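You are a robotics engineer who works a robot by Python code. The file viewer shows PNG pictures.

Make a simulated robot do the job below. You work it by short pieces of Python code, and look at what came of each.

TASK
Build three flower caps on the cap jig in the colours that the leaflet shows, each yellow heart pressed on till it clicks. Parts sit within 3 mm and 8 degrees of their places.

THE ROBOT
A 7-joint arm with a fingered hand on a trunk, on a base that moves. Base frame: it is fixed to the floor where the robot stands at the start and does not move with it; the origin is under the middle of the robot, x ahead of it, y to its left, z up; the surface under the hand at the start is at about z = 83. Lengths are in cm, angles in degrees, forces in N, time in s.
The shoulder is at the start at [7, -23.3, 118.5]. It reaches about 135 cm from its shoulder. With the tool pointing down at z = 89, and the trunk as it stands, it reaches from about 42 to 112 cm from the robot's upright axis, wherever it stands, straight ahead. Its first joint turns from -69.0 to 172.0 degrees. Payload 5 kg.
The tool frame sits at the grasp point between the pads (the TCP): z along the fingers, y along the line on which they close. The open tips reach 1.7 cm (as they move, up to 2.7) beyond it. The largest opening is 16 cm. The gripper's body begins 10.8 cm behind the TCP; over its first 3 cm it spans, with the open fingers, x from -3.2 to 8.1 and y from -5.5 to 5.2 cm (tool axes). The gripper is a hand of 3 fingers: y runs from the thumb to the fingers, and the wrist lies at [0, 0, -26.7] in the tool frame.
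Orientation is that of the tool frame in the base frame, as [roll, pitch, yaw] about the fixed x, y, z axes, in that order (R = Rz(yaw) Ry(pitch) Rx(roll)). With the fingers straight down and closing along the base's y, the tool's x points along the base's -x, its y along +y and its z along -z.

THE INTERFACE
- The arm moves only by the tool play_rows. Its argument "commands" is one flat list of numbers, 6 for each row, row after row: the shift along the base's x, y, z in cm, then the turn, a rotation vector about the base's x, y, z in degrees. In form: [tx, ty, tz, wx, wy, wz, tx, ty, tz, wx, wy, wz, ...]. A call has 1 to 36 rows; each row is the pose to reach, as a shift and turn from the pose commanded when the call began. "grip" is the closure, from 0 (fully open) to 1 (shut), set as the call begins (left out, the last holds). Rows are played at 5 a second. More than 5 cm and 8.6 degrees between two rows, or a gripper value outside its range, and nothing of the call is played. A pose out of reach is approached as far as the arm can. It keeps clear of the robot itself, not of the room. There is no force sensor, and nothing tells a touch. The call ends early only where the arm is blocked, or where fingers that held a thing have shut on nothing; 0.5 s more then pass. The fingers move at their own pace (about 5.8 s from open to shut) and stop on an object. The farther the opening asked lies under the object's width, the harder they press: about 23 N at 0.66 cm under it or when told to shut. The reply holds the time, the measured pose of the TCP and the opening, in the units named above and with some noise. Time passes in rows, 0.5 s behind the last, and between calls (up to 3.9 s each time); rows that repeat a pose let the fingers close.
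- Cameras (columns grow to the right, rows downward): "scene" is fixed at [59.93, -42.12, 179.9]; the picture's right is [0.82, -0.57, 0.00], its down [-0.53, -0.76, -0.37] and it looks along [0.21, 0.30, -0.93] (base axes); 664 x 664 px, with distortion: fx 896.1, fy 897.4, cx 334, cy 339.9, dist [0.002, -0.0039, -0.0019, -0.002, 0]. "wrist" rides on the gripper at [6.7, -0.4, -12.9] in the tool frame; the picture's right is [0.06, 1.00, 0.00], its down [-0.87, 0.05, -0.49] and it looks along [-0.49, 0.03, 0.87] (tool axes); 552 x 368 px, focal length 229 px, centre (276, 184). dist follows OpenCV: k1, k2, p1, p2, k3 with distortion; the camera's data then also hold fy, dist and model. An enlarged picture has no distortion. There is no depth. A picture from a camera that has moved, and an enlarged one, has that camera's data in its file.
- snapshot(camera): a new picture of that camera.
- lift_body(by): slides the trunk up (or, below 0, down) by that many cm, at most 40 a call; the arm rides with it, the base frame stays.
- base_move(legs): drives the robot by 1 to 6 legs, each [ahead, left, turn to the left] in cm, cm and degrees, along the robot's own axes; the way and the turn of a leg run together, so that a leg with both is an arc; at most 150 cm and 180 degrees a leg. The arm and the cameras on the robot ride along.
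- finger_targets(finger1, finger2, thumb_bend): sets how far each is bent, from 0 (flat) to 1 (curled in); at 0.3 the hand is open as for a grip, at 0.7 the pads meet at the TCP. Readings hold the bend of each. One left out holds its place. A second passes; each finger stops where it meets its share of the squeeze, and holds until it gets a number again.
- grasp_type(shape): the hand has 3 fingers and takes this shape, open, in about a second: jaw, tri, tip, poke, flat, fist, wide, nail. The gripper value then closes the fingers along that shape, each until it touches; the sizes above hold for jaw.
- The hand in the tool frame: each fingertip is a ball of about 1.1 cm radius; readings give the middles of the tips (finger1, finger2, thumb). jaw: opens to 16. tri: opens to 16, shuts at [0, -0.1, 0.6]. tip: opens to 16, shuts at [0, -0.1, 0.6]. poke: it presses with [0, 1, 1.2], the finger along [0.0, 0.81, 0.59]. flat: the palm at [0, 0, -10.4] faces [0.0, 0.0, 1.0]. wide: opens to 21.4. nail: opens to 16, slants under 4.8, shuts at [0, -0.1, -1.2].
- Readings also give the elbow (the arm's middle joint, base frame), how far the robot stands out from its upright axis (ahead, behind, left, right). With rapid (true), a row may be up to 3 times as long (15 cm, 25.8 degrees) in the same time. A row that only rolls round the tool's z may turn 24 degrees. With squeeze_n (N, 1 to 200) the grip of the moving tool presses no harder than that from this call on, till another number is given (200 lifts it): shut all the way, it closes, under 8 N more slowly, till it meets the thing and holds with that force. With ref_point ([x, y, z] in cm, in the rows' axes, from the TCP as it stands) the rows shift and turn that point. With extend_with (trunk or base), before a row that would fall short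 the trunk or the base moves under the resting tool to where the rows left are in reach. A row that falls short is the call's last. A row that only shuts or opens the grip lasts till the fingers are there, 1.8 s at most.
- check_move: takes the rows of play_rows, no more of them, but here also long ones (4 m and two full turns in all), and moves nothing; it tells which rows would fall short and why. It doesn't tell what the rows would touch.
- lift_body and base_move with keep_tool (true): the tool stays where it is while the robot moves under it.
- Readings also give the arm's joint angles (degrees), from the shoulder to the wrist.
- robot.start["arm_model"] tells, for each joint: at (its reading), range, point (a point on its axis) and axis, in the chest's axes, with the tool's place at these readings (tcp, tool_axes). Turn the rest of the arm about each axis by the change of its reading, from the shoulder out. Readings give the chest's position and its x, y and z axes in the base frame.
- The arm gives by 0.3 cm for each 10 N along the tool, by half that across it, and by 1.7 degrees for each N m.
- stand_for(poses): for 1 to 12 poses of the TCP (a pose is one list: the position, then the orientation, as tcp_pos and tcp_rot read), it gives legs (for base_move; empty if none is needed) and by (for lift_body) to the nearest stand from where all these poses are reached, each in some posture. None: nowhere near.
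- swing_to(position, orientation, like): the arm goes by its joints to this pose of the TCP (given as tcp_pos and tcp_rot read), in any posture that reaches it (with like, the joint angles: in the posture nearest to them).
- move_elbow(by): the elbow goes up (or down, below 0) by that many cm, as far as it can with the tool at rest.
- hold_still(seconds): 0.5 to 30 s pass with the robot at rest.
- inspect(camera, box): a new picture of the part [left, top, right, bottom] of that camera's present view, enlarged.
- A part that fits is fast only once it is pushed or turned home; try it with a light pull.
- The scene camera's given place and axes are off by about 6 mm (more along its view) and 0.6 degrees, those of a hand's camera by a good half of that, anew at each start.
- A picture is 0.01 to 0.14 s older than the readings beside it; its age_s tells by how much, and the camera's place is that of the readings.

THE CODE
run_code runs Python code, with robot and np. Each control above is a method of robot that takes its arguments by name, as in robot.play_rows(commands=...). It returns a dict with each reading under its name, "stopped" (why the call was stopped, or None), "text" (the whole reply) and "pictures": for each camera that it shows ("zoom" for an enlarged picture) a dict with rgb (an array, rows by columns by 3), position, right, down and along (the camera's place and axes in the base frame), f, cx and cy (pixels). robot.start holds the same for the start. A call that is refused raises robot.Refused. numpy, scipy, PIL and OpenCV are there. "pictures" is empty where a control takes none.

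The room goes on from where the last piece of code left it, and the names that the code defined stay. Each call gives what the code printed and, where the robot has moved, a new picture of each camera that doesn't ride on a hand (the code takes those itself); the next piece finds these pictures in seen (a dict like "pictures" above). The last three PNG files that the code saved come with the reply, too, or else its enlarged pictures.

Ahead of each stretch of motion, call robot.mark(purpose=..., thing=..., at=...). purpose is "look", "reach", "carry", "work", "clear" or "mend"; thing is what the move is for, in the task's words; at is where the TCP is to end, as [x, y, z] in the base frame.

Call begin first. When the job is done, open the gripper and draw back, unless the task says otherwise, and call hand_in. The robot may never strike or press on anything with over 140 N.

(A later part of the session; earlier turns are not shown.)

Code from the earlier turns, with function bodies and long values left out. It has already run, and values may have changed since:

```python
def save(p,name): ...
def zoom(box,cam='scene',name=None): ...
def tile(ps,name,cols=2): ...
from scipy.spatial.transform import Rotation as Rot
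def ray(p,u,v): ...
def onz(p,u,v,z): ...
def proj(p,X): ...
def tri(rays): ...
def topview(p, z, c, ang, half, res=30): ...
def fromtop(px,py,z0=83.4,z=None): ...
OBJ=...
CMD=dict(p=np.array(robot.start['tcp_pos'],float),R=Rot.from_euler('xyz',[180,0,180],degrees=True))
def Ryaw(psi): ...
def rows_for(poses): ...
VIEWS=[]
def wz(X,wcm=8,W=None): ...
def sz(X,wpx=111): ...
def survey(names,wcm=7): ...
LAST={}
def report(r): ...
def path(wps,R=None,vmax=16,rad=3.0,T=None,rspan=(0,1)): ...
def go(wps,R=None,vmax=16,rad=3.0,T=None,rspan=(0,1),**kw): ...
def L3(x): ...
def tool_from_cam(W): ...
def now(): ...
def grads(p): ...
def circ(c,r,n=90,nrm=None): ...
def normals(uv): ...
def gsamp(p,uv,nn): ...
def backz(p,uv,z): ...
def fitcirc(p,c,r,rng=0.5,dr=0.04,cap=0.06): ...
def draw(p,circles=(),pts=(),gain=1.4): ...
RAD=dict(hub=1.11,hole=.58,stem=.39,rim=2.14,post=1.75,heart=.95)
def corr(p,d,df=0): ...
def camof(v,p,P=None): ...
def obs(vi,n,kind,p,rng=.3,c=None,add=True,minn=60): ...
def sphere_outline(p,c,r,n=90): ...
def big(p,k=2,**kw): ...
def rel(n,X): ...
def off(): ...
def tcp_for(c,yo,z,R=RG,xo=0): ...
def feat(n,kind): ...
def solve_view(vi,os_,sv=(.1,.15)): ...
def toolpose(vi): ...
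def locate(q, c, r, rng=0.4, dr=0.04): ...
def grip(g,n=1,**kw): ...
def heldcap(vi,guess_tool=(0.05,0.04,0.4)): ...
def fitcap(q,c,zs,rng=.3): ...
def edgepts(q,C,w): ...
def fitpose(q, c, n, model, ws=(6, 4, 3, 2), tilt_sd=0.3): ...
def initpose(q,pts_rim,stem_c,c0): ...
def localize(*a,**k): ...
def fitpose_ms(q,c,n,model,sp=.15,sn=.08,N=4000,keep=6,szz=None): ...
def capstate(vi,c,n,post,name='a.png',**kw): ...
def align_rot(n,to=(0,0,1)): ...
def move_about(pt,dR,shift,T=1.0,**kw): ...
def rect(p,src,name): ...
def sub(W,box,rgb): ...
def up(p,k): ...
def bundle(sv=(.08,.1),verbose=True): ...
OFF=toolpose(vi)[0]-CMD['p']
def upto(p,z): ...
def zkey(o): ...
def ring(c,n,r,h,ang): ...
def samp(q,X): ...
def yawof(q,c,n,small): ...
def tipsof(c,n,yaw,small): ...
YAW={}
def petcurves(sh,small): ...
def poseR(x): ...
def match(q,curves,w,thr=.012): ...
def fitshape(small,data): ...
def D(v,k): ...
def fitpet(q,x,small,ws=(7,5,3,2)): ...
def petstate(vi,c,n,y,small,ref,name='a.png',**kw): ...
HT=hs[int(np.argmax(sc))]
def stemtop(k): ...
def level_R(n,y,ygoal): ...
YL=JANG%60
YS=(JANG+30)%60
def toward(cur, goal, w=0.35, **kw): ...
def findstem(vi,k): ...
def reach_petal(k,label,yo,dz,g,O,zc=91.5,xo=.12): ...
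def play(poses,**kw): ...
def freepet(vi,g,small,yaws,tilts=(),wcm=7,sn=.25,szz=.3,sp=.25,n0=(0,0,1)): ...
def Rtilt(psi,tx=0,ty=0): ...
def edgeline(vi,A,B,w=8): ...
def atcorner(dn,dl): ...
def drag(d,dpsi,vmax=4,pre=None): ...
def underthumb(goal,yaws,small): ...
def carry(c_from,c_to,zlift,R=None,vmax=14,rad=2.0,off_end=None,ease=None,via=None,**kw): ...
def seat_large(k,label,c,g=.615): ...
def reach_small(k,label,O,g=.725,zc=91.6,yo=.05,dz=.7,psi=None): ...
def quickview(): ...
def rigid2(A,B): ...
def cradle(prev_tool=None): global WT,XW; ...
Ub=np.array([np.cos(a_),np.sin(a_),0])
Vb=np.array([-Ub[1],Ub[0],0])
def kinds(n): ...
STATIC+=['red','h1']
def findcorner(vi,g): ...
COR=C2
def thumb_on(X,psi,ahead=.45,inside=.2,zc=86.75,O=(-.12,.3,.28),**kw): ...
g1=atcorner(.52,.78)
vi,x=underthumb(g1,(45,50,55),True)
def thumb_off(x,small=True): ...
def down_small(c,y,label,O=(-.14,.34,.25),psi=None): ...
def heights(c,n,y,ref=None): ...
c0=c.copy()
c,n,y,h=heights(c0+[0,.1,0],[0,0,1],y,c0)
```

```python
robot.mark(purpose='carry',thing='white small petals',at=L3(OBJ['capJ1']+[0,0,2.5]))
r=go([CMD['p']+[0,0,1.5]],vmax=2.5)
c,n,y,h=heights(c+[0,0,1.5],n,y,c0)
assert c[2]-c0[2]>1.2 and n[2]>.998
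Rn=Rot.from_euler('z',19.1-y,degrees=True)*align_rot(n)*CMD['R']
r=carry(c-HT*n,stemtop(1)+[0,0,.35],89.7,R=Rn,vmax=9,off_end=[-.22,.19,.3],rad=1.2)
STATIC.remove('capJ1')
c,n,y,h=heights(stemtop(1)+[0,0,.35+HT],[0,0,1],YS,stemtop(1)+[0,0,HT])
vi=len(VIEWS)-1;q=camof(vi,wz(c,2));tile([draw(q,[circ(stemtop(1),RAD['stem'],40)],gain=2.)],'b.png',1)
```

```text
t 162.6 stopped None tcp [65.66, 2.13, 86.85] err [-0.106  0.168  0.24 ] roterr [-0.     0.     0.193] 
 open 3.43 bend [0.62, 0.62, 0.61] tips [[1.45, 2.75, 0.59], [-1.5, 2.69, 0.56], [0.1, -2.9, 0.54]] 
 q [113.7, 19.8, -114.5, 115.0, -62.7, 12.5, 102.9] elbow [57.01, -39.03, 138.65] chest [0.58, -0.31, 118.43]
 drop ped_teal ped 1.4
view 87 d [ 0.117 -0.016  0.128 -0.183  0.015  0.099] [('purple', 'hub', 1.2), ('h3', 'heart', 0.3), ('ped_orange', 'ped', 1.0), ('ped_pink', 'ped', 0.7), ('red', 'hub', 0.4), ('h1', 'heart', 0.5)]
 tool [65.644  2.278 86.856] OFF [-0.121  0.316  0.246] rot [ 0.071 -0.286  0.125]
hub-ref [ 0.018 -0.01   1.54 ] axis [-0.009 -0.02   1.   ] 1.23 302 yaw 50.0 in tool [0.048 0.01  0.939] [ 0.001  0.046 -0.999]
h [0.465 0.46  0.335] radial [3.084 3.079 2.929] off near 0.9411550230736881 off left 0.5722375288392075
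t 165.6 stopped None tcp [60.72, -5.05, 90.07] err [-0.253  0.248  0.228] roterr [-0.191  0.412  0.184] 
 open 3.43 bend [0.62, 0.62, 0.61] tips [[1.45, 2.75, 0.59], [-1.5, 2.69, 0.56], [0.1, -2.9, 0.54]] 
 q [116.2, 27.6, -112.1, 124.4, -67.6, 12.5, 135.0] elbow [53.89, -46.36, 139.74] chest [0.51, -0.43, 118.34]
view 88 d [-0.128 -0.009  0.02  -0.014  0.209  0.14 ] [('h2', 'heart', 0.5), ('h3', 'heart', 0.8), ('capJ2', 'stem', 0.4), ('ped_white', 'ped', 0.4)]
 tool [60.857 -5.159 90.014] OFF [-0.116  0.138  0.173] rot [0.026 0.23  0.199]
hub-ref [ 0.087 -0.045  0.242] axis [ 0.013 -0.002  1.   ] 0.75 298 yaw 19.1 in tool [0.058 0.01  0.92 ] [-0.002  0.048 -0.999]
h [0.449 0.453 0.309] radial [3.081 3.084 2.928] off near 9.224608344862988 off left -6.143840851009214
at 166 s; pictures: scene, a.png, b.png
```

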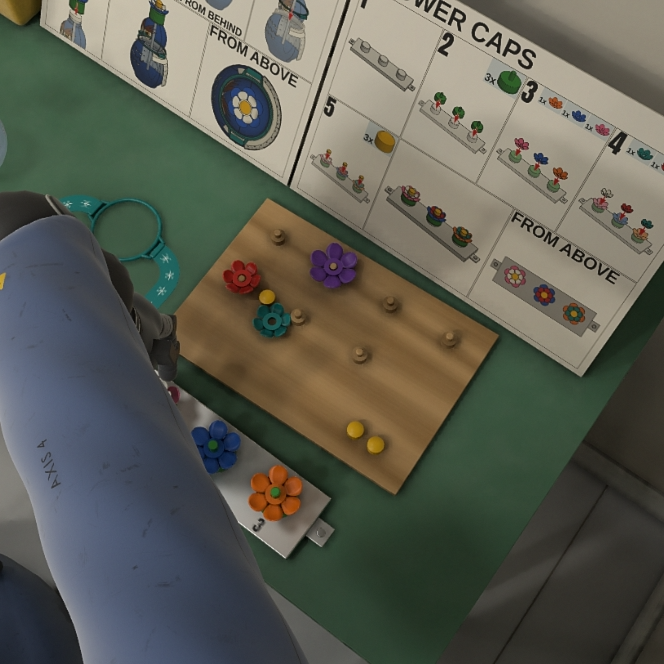

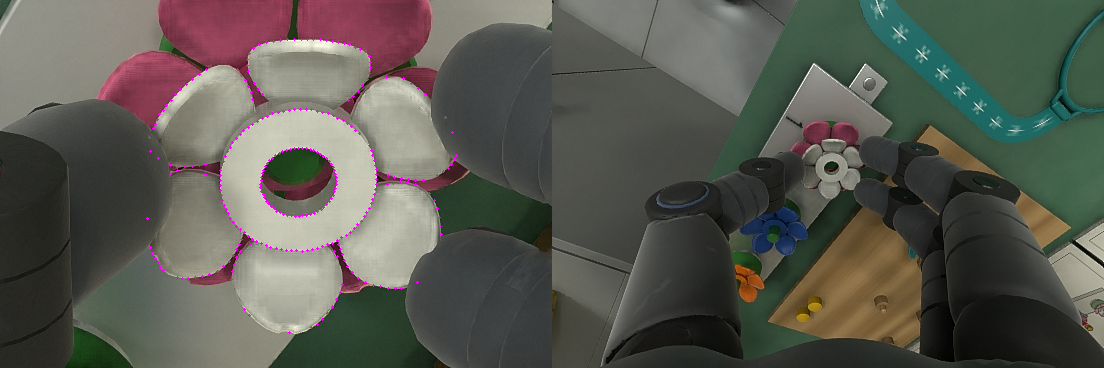

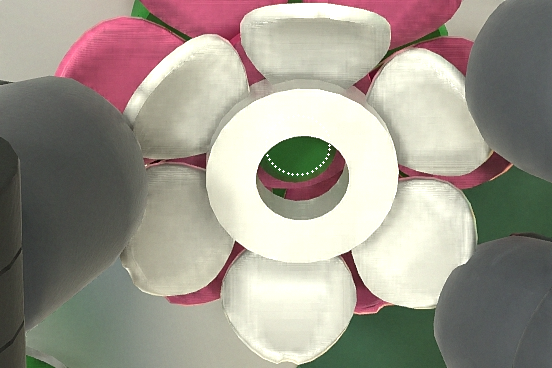

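```python
OS=np.array([-.21,.17,.29])
g=toward(c-HT*n,stemtop(1)+[0,0,-.36])
r=go([g+[0,0,.45],g],T=1.0)
c,n,y,h=heights(stemtop(1)+[0,0,.12],[0,0,1],YS,stemtop(1)+[0,0,HT])
vi=len(VIEWS)-1;findstem(vi,1);print(c-stemtop(1))
```

```text
t 166.8 stopped None tcp [60.82, -5.15, 89.47] err [-0.133  0.124  0.306] roterr [-0.166  0.13   0.182] 
 open 3.43 bend [0.62, 0.62, 0.61] tips [[1.45, 2.75, 0.59], [-1.5, 2.69, 0.56], [0.1, -2.9, 0.54]] 
 q [116.1, 27.5, -112.9, 124.6, -66.8, 11.6, 135.1] elbow [53.54, -46.35, 139.67] chest [0.5, -0.43, 118.39]
view 89 d [-0.135  0.072  0.04   0.061  0.22   0.068] [('h2', 'heart', 0.6), ('h3', 'heart', 1.0), ('capJ2', 'stem', 0.4), ('ped_white', 'ped', 0.4)]
 tool [60.892 -5.129 89.452] OFF [-0.06   0.145  0.289] rot [ 0.159 -0.029  0.14 ]
hub-ref [ 0.122 -0.012 -0.324] axis [ 0.011 -0.008  1.   ] 0.78 296 yaw 19.1 in tool [0.062 0.006 0.923] [-0.007  0.047 -0.999]
h [0.442 0.46  0.317] radial [3.083 3.088 2.925] off near 9.17880472944772 off left -6.131883777691214
stem 1 [0.082 0.012 0.   ] 0.38075108751146797 97
[ 0.041 -0.024  0.156]
at 167 s; pictures: scene, a.png
```

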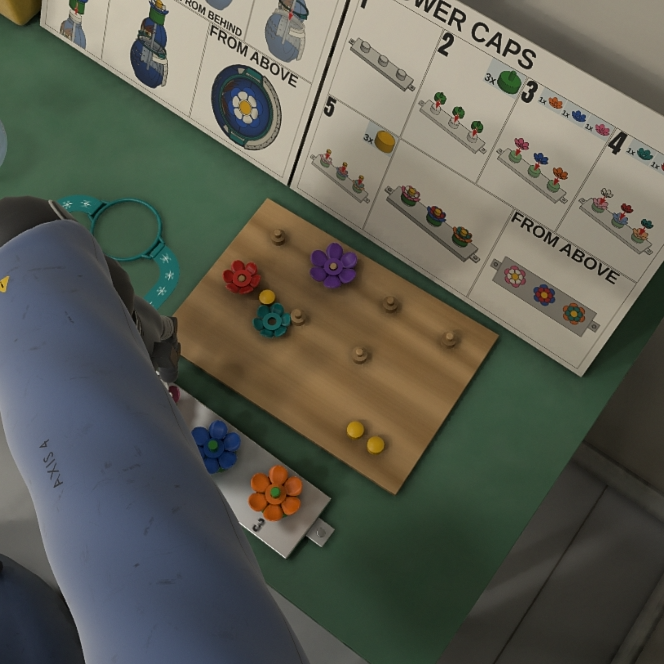

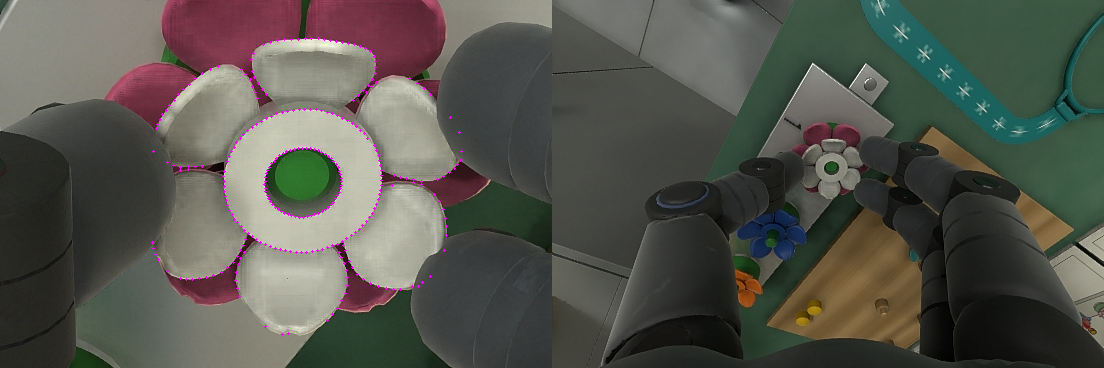

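```python
robot.mark(purpose='clear',thing='white small petals',at=L3(CMD['p']+OFF))
r=grip(.725)
def flower(k,vi=None,name='a.png',ys=YS,yl=YL):
    vi=localize() if vi is None else vi
    ref=OBJ['capJ%d'%k]+[0,0,.9]
    c,n,y=petstate(vi,ref,[0,0,1],ys,True,ref,name,szz=.25,sn=.06)
    q=camof(vi,wz(ref,7));x,E=max([fitpet(q,np.r_[ref-[0,0,.45],0,0,yl+d],False,(9,7,5,3,2)) for d in (-4,0,4)],key=lambda r:len(r[1]))
    print('large',x[:3]-OBJ['capJ%d'%k],x[3:],len(E));findstem(vi,k);return draw(q,pts=E)
tile([flower(1)],'b.png',1)
```

```text
t 167.9 stopped None tcp [60.75, -5.05, 89.51] err [-0.203  0.224  0.346] roterr [-0.166  0.13   0.182] 
 open 4.29 bend [0.59, 0.59, 0.59] tips [[1.47, 3.19, 0.61], [-1.46, 3.23, 0.62], [0.01, -3.43, 0.56]] 
 q [116.1, 27.5, -112.9, 124.7, -66.8, 11.6, 135.2] elbow [53.54, -46.35, 139.67] chest [0.51, -0.43, 118.39]
view 90 d [-0.018  0.087  0.039  0.026  0.216  0.122] [('h2', 'heart', 0.6), ('h3', 'heart', 1.0), ('capJ2', 'stem', 0.3), ('ped_white', 'ped', 0.4)]
 tool [60.825 -5.102 89.445] OFF [-0.128  0.172  0.281] rot [ 0.205 -0.043  0.138]
hub-ref [-0.043  0.009  0.13 ] axis [ 0.001 -0.006  1.   ] 0.33 298 yaw 19.5 in tool [ 0.071 -0.04   1.778] [ 0.003  0.043 -0.999]
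large [ 0.017 -0.043  0.398] [-0.02  -0.003 49.492] 185
stem 1 [-0.005  0.003  0.   ] 0.3812926003972532 109
at 168 s; pictures: scene, a.png, b.png
```

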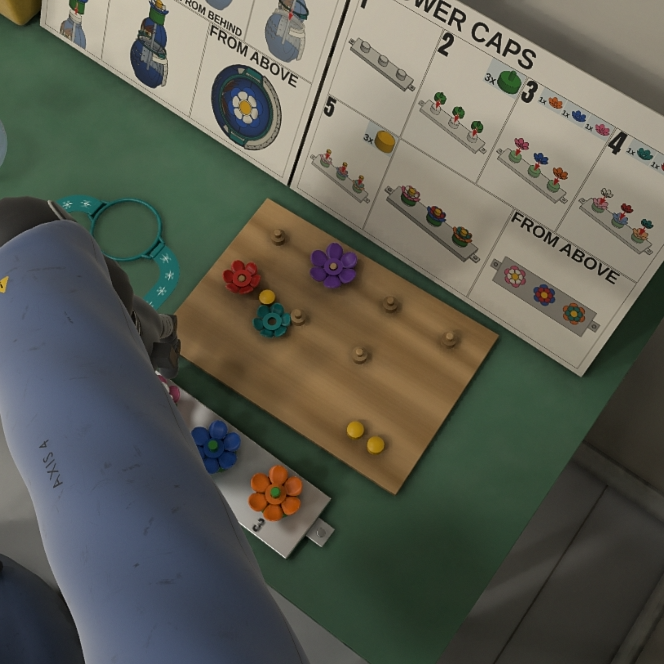

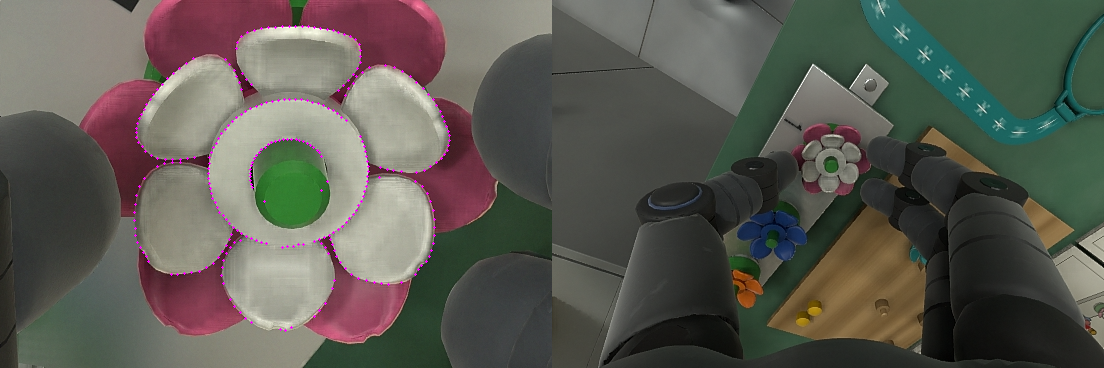

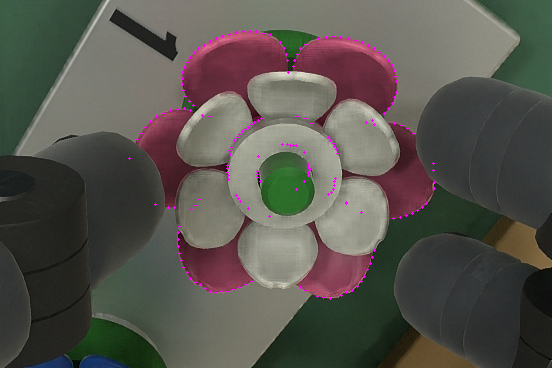

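```python
STATIC.append('capJ1')
p=camof('s',sz(OBJ['red']));x,E=max([fitpet(p,np.r_[OBJ['red'],0,0,yy],True) for yy in (12,16,20)],key=lambda r:len(r[1]));print('red',x,len(E));YAW['red']=x[5]
f=fitcirc(p,OBJ['red'],RAD['hub'],.2,.02);print(f['c']-OBJ['red']);OBJ['red']=f['c']
p=camof('s',sz(OBJ['teal']));x,E=max([fitpet(p,np.r_[OBJ['teal'],0,0,yy],True) for yy in (31,35,39)],key=lambda r:len(r[1]));print('teal',x,len(E));YAW['teal']=x[5]
OBJ['teal'][2]=84.41;f=fitcirc(p,OBJ['teal'],RAD['hub'],.2,.02);print(f['c']-OBJ['teal']);OBJ['teal']=f['c'];STATIC.append('teal')
k='red';Rp=Rtilt(YAW[k]+30-90,-3.7);O=np.array([-.06,.17,.25])
T=OBJ[k]-Rp.apply([.06,.02,.925])
robot.mark(purpose='reach',thing='red small petals',at=L3(T))
P=path([upto(CMD['p'],91.5),upto(T-O,90.0),T-O+[0,0,.2]],Rp,vmax=15,rad=2.0,rspan=(.15,.85))
r=play(P+[(T-O+[0,0,.07],Rp),(T-O,Rp)])
c,n,y,h=heights(OBJ[k],[0,0,1],YAW[k])
STATIC.remove('red')
```

```text
red [77.019  3.215 85.102 -0.001  0.002 15.292] 326
[-0.001 -0.001  0.   ]
teal [77.158 -2.969 83.933  0.002 -0.006 35.311] 327
[-0.063  0.057  0.   ]
t 171.1 stopped None tcp [76.86, 3.13, 86.38] err [-0.15   0.332  0.289] roterr [-0.141 -0.142  0.108] 
 open 4.3 bend [0.59, 0.59, 0.59] tips [[1.47, 3.19, 0.61], [-1.46, 3.23, 0.62], [0.01, -3.43, 0.56]] 
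 q [111.0, 16.2, -115.1, 99.6, -65.2, 14.1, 127.5] elbow [58.88, -35.59, 136.42] chest [0.7, -0.31, 118.44]
view 91 d [ 0.041  0.003  0.005 -0.152 -0.214 -0.014] [('purple', 'hub', 0.8), ('ped_pink', 'ped', 0.6), ('ped_teal', 'ped', 1.2), ('ped_white', 'ped', 0.5), ('red', 'hub', 0.4), ('h1', 'heart', 0.5), ('teal', 'hub', 1.1)]
 tool [76.949  3.129 86.427] OFF [-0.061  0.33   0.336] rot [-0.362 -0.198  0.097]
hub-ref [ 0.023 -0.01  -0.055] axis [-0.     0.003  1.   ] 0.15 308 yaw 15.3 in tool [-0.07  -0.091  1.06 ] [-0.005  0.064 -0.998]
h [0.662 0.68  0.374] radial [3.606 3.581 3.371] off near -8.221854400658877 off left -4.493513452947872
at 171 s; pictures: scene, a.png
```

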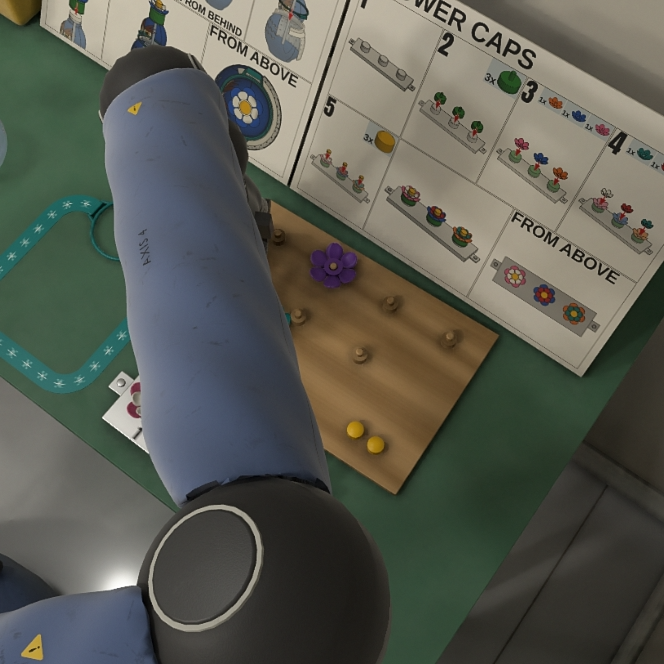

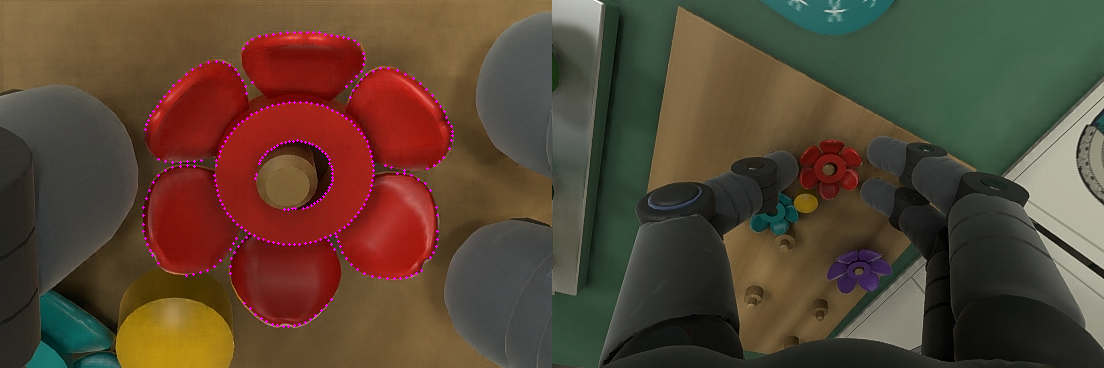

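```python
c,n,y,h=heights(c,n,y)
print(LAST['tcp_pos'],LAST['tcp_rot'],LAST.get('opening'))
save(robot.snapshot(camera='wrist')['pictures']['wrist'],'b.png')
save(robot.snapshot(camera='scene')['pictures']['scene'],'c.png')
```

```text
view 92 d [ 0.05   0.004 -0.008 -0.136 -0.229 -0.008] [('purple', 'hub', 0.7), ('ped_pink', 'ped', 0.6), ('ped_teal', 'ped', 1.2), ('ped_white', 'ped', 0.5), ('h1', 'heart', 0.6), ('teal', 'hub', 1.1)]
 tool [76.945  3.138 86.438] OFF [-0.065  0.34   0.347] rot [-0.358 -0.178  0.085]
hub-ref [-0.003  0.008  0.008] axis [0.002 0.007 1.   ] 0.41 304 yaw 15.2 in tool [-0.071 -0.09   1.063] [-0.003  0.068 -0.998]
h [0.681 0.693 0.363] radial [3.603 3.578 3.373] off near -8.2211079284578 off left -4.48410869897771
[76.86, 3.13, 86.38] [176.3, 0.2, 135.4] 4.3
at 171 s; pictures: a.png, b.png, c.png
```

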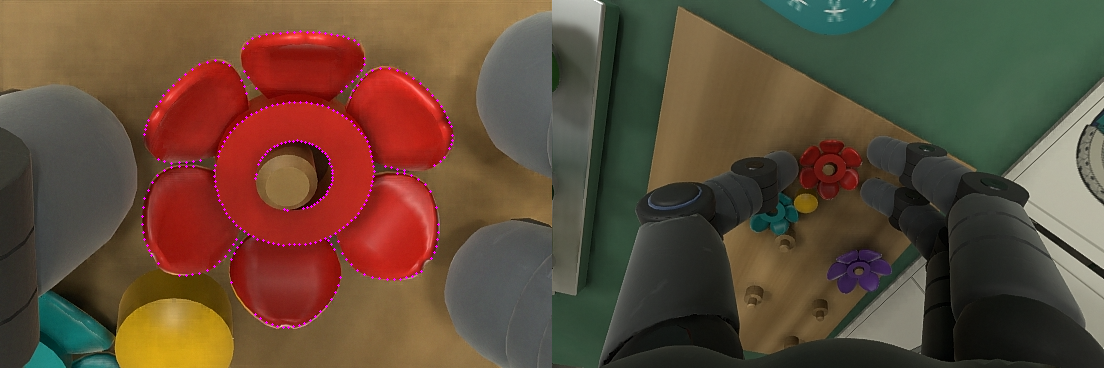

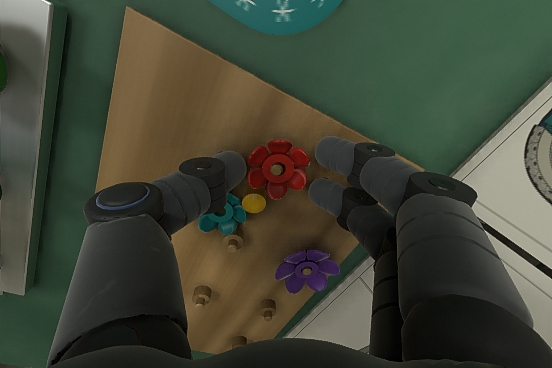

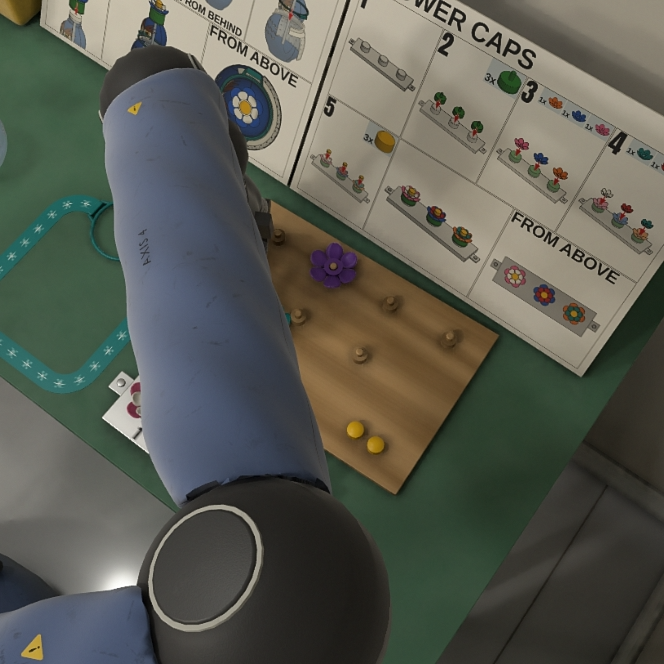

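```python
g=CMD['p']+np.array([-.03,-.14,-.12])
robot.mark(purpose='reach',thing='red small petals',at=list(map(float,g+OFF)))
go([g],T=.4)
c,n,y,h=heights(c,n,y)
```

```text
t 172.0 stopped None tcp [76.85, 2.9, 86.3] err [-0.13   0.242  0.329] roterr [-0.141 -0.142  0.108] 
 open 4.3 bend [0.59, 0.59, 0.59] tips [[1.47, 3.19, 0.61], [-1.46, 3.23, 0.62], [0.01, -3.43, 0.56]] 
 q [110.9, 16.4, -115.2, 99.8, -65.1, 13.9, 127.4] elbow [58.91, -36.03, 136.54] chest [0.7, -0.31, 118.44]
view 93 d [ 0.036 -0.049  0.058 -0.092 -0.088 -0.034] [('purple', 'hub', 0.7), ('ped_pink', 'ped', 0.6), ('ped_teal', 'ped', 1.3), ('ped_white', 'ped', 0.5), ('h1', 'heart', 0.5), ('teal', 'hub', 1.0)]
 tool [76.912  2.963 86.253] OFF [-0.069  0.305  0.282] rot [-0.343 -0.187  0.089]
hub-ref [ 0.003 -0.002 -0.004] axis [-0.     0.005  1.   ] 0.29 305 yaw 15.2 in tool [0.022 0.069 0.891] [-0.003  0.066 -0.998]
h [0.492 0.502 0.189] radial [3.431 3.484 3.519] off near -8.124986099875521 off left -4.633000657374021
at 172 s; pictures: scene, a.png
```

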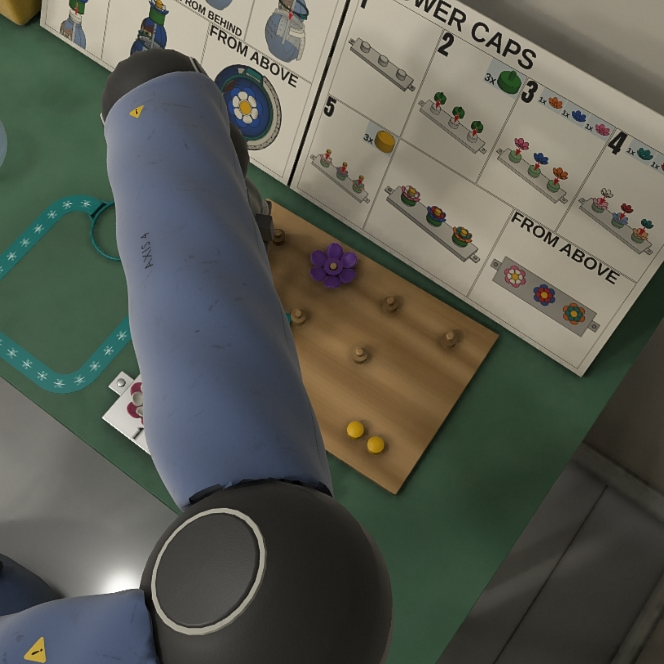

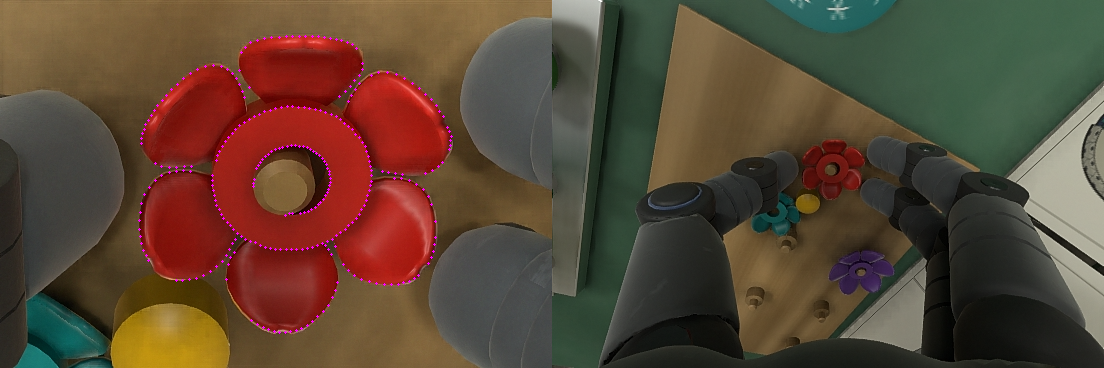

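```python
grip(.794,squeeze_n=5)
c,n,y,h=heights(c,n,y)
```

```text
t 172.9 stopped None tcp [76.73, 2.95, 86.36] err [-0.25   0.292  0.389] roterr [-0.141 -0.142  0.108] 
 open 3.43 bend [0.62, 0.62, 0.62] tips [[1.51, 2.76, 0.61], [-1.51, 2.71, 0.63], [-0.05, -2.88, 0.49]] 
 q [110.9, 16.4, -115.1, 99.8, -65.2, 14.0, 127.4] elbow [58.53, -35.57, 136.64] chest [0.7, -0.31, 118.44]
view 94 d [ 0.092 -0.043 -0.005 -0.094 -0.196 -0.185] [('purple', 'hub', 0.7), ('ped_pink', 'ped', 0.7), ('ped_teal', 'ped', 0.9), ('ped_white', 'ped', 0.6), ('h1', 'heart', 0.4)]
 tool [76.914  2.926 86.347] OFF [-0.066  0.268  0.376] rot [-0.328 -0.125  0.114]
hub-ref [-0.075  0.004  0.027] axis [-0.026 -0.002  1.   ] 1.52 287 yaw 16.0 in tool [0.106 0.04  0.955] [ 0.012  0.042 -0.999]
h [0.486 0.448 0.361] radial [3.039 3.104 2.94 ] off near -8.616644782588747 off left -4.874477925181094
at 173 s; pictures: scene, a.png
```

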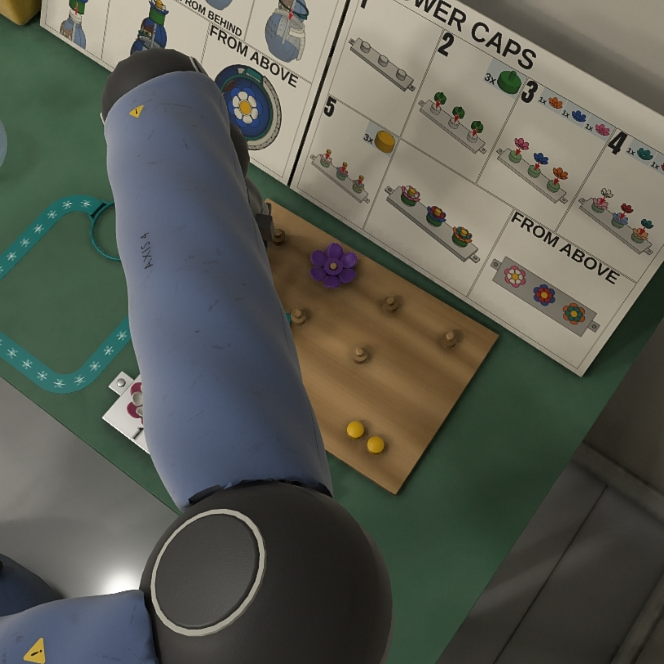

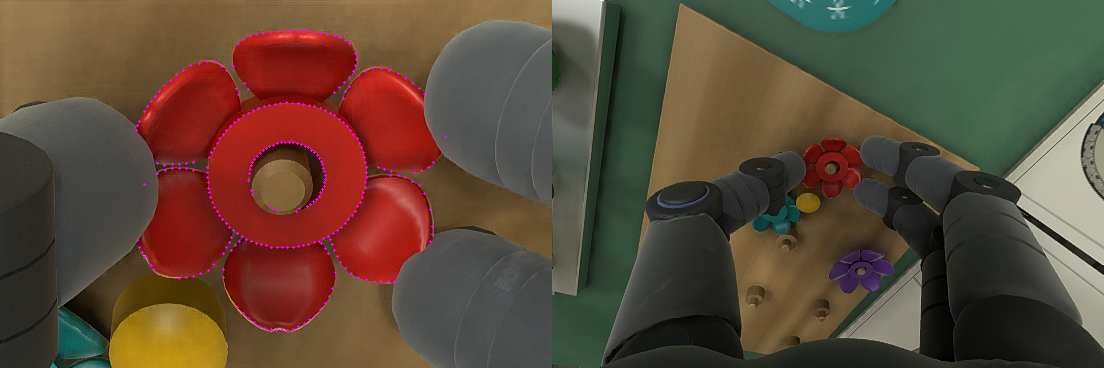

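```python
g=CMD['p']+np.array([0.02,0,1.6])
robot.mark(purpose='carry',thing='red small petals',at=list(map(float,stemtop(2)+[0,0,1.1])))
go([g],vmax=2.5)
c,n,y,h=heights(c+[0,0,1.6],n,y)
```

```text
t 174.3 stopped None tcp [76.84, 3.08, 87.96] err [-0.16   0.422  0.389] roterr [-0.141 -0.142  0.108] 
 open 3.42 bend [0.62, 0.62, 0.62] tips [[1.51, 2.76, 0.61], [-1.51, 2.71, 0.63], [-0.05, -2.88, 0.49]] 
 q [111.8, 16.6, -114.4, 99.8, -66.0, 14.9, 127.4] elbow [58.51, -35.9, 137.42] chest [0.69, -0.31, 118.44]
view 95 d [ 0.18   0.017 -0.046 -0.012 -0.162 -0.195] [('purple', 'hub', 0.6), ('ped_pink', 'ped', 0.9), ('ped_blue', 'ped', 0.5), ('ped_teal', 'ped', 0.8), ('ped_white', 'ped', 0.4), ('h1', 'heart', 0.6)]
 tool [76.893  2.984 87.948] OFF [-0.107  0.325  0.378] rot [-0.274 -0.071  0.145]
hub-ref [-0.033  0.056  0.014] axis [-0.028 -0.001  1.   ] 1.61 298 yaw 16.0 in tool [0.112 0.031 0.942] [ 0.015  0.041 -0.999]
h [0.475 0.429 0.35 ] radial [3.044 3.116 2.93 ] off near -8.619080244028204 off left -4.811038233882513
at 174 s; pictures: scene, a.png
```

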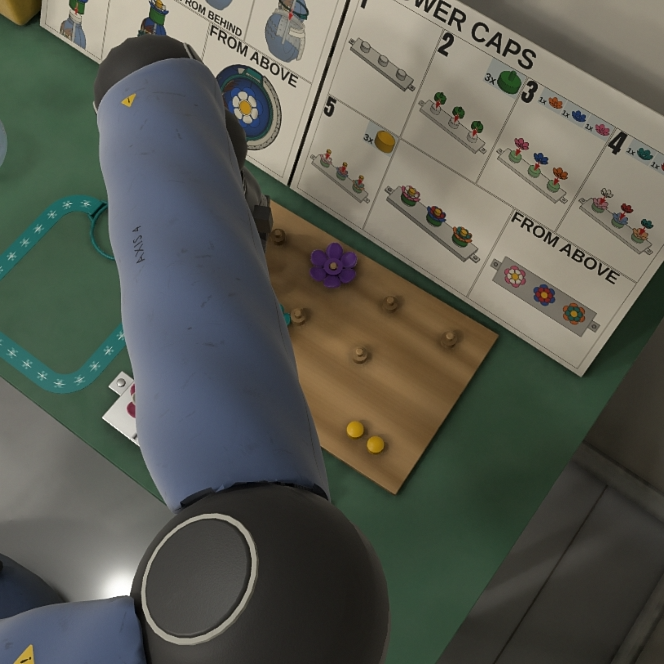

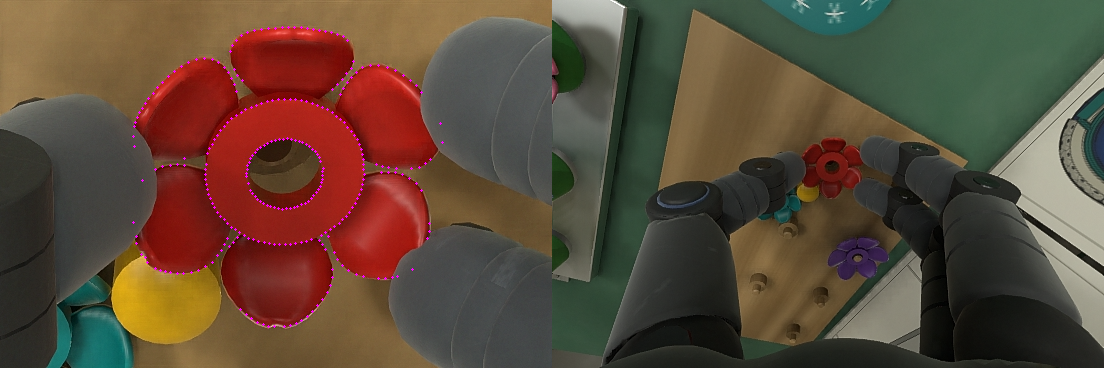

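```python
YR=18.3
Rn=Rot.from_euler('z',YR-y,degrees=True)*align_rot(n)*CMD['R']
robot.mark(purpose='carry',thing='red small petals',at=list(map(float,stemtop(2)+[0,0,1.1])))
carry(c-HT*n,stemtop(2)+[0,0,.35],90,R=Rn,vmax=10,off_end=np.array([-.15,.15,.28]))
STATIC.remove('capJ2')
c,n,y,h=heights(stemtop(2)+[0,0,.35+HT],np.array([0,0,1.]),YR,stemtop(2)+[0,0,HT])
```

```text
t 178.7 stopped None tcp [63.6, -13.25, 90.13] err [-0.102  0.155  0.261] roterr [-0.063 -0.054 -0.415] 
 open 3.39 bend [0.62, 0.62, 0.61] tips [[1.51, 2.76, 0.61], [-1.47, 2.72, 0.69], [-0.05, -2.88, 0.49]] 
 q [117.7, 35.7, -115.7, 123.4, -68.1, 12.8, 128.2] elbow [50.04, -53.33, 139.07] chest [0.47, -0.54, 118.43]
view 96 d [-0.013 -0.051  0.044 -0.135 -0.046  0.036] [('purple', 'hub', 0.7), ('h2', 'heart', 0.9), ('h3', 'heart', 0.7), ('capJ3', 'stem', 0.4), ('h1', 'heart', 0.3), ('capJ1', 'stem', 0.4)]
 tool [ 63.634 -13.254  90.093] OFF [-0.067  0.151  0.224] rot [-0.18  -0.093 -0.32 ]
hub-ref [0.081 0.009 0.293] axis [0.015 0.001 1.   ] 0.85 291 yaw 17.9 in tool [0.118 0.033 0.944] [ 0.005  0.053 -0.999]
h [0.496 0.478 0.317] radial [3.036 3.119 2.937] off near 9.71115618857409 off left -14.831855047153285
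at 179 s; pictures: scene, a.png
```

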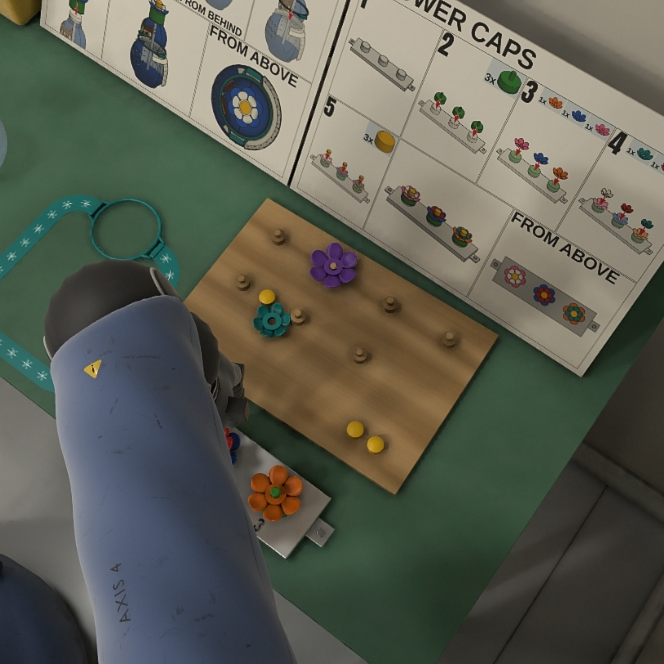

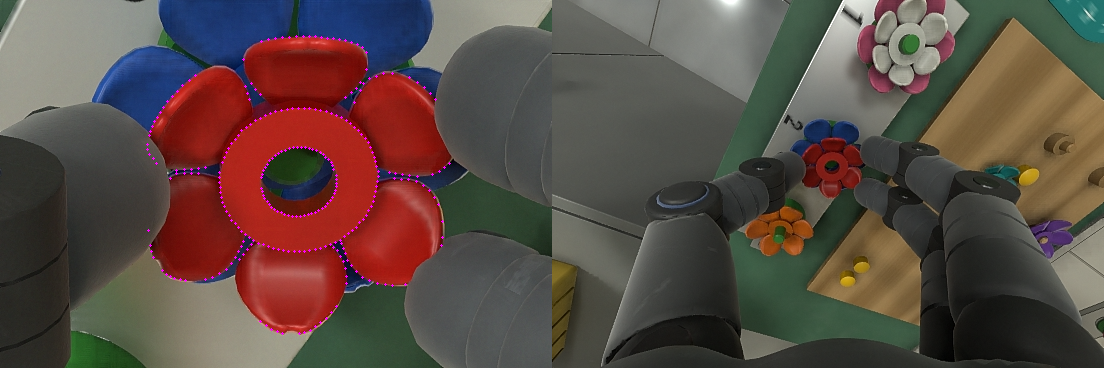

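```python
print(OS)
OS=np.array([-.15,.15,.28])
g=toward(c-HT*n,stemtop(2)+[0,0,-.36]);print(g-CMD['p'])
go([g+[0,0,.45],g],T=1.0)
c,n,y,h=heights(stemtop(2)+[0,0,-.36+HT],n,y,stemtop(2)+[0,0,HT])
```

```text
[-0.21  0.17  0.29]
[-0.02  -0.008 -0.689]
t 180.2 stopped None tcp [63.49, -13.21, 89.59] err [-0.191  0.203  0.41 ] roterr [-0.136  0.013 -0.214] 
 open 3.39 bend [0.62, 0.62, 0.61] tips [[1.51, 2.76, 0.61], [-1.47, 2.72, 0.69], [-0.05, -2.88, 0.49]] 
 q [117.1, 35.6, -115.8, 123.4, -67.9, 12.2, 128.2] elbow [49.98, -53.19, 138.7] chest [0.47, -0.54, 118.43]
view 97 d [-0.089  0.038  0.026 -0.015 -0.098 -0.002] [('purple', 'hub', 0.7), ('h2', 'heart', 0.8), ('h3', 'heart', 0.8), ('capJ3', 'stem', 0.3), ('h1', 'heart', 0.3), ('capJ1', 'stem', 0.5)]
 tool [ 63.625 -13.206  89.446] OFF [-0.056  0.207  0.266] rot [-0.176 -0.074 -0.305]
hub-ref [ 0.076  0.059 -0.358] axis [0.013 0.001 1.   ] 0.74 299 yaw 18.0 in tool [0.116 0.037 0.947] [ 0.007  0.052 -0.999]
h [0.497 0.474 0.325] radial [3.033 3.115 2.941] off near 9.701498277585976 off left -14.783341162275494
at 180 s; pictures: scene, a.png
```

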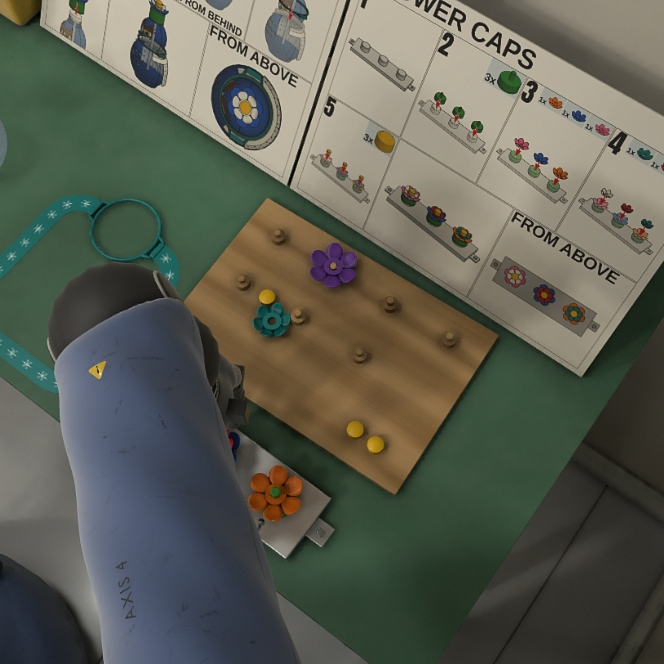

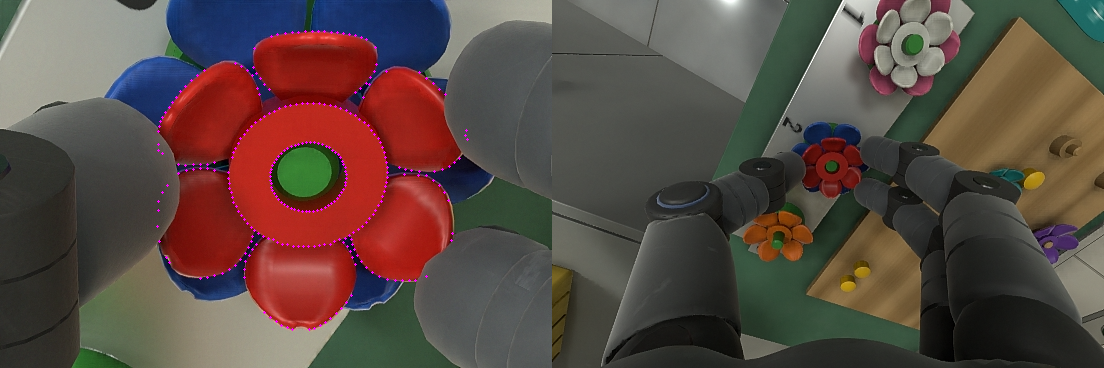

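```python
robot.mark(purpose='clear',thing='red small petals',at=list(map(float,CMD['p']+OFF)))
grip(.725)
r=flower(2);print(r)
STATIC.append('capJ2')
```

```text
t 181.2 stopped None tcp [63.5, -13.21, 89.59] err [-0.181  0.203  0.41 ] roterr [-0.204 -0.06  -0.314] 
 open 4.2 bend [0.59, 0.59, 0.59] tips [[1.45, 3.2, 0.66], [-1.52, 3.19, 0.71], [-0.03, -3.42, 0.44]] 
 q [117.1, 35.6, -115.8, 123.4, -67.9, 12.2, 128.2] elbow [49.98, -53.19, 138.7] chest [0.48, -0.53, 118.43]
view 98 d [-0.092  0.038  0.021 -0.024 -0.106 -0.009] [('purple', 'hub', 0.7), ('h2', 'heart', 0.9), ('h3', 'heart', 0.8), ('capJ3', 'stem', 0.4), ('h1', 'heart', 0.3), ('capJ1', 'stem', 0.4)]
 tool [ 63.621 -13.218  89.45 ] OFF [-0.06   0.195  0.27 ] rot [-0.181 -0.075 -0.306]
hub-ref [0.039 0.068 0.077] axis [-0.001  0.002  1.   ] 0.15 286 yaw 17.3 in tool [ 0.141 -0.007  1.834] [ 0.018  0.043 -0.999]
large [ 0.049 -0.004  0.328] [-0.014  0.002 45.652] 181
stem 2 [0.028 0.039 0.   ] 0.3803672257636479 115
[[[ 68 102  78]
  [ 68 100  77]
  [ 68  98  77]
  ...
  [156 156 142]
  [158 158 144]
  [165 165 152]]

 [[ 62  95  74]
  [ 64  96  74]
  [ 67  98  75]
  ...
  [158 158 144]
  [161 159 145]
  [149 148 134]]

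 [[ 64  95  74]
  [ 67  98  75]
  [ 67  99  77]
  ...
  [159 159 145]
  [156 155 140]
  [147 145 130]]

 ...

 [[ 53  54  53]
  [ 53  54  51]
  [ 51  56  51]
  ...
  [ 42  40  37]
  [ 42  42  37]
  [ 43  43  39]]

 [[ 53  53  51]
  [ 53  54  51]
  [ 51  56  51]
  ...
  [ 42  42  37]
  [ 43  42  39]
  [ 43  43  39]]

 [[ 51  54  51]
  [ 50  53  50]
  [ 51  54  51]
  ...
  [ 40  40  37]
  [ 43  42  39]
  [ 44  43  39]]]
at 181 s; pictures: scene, a.png
```

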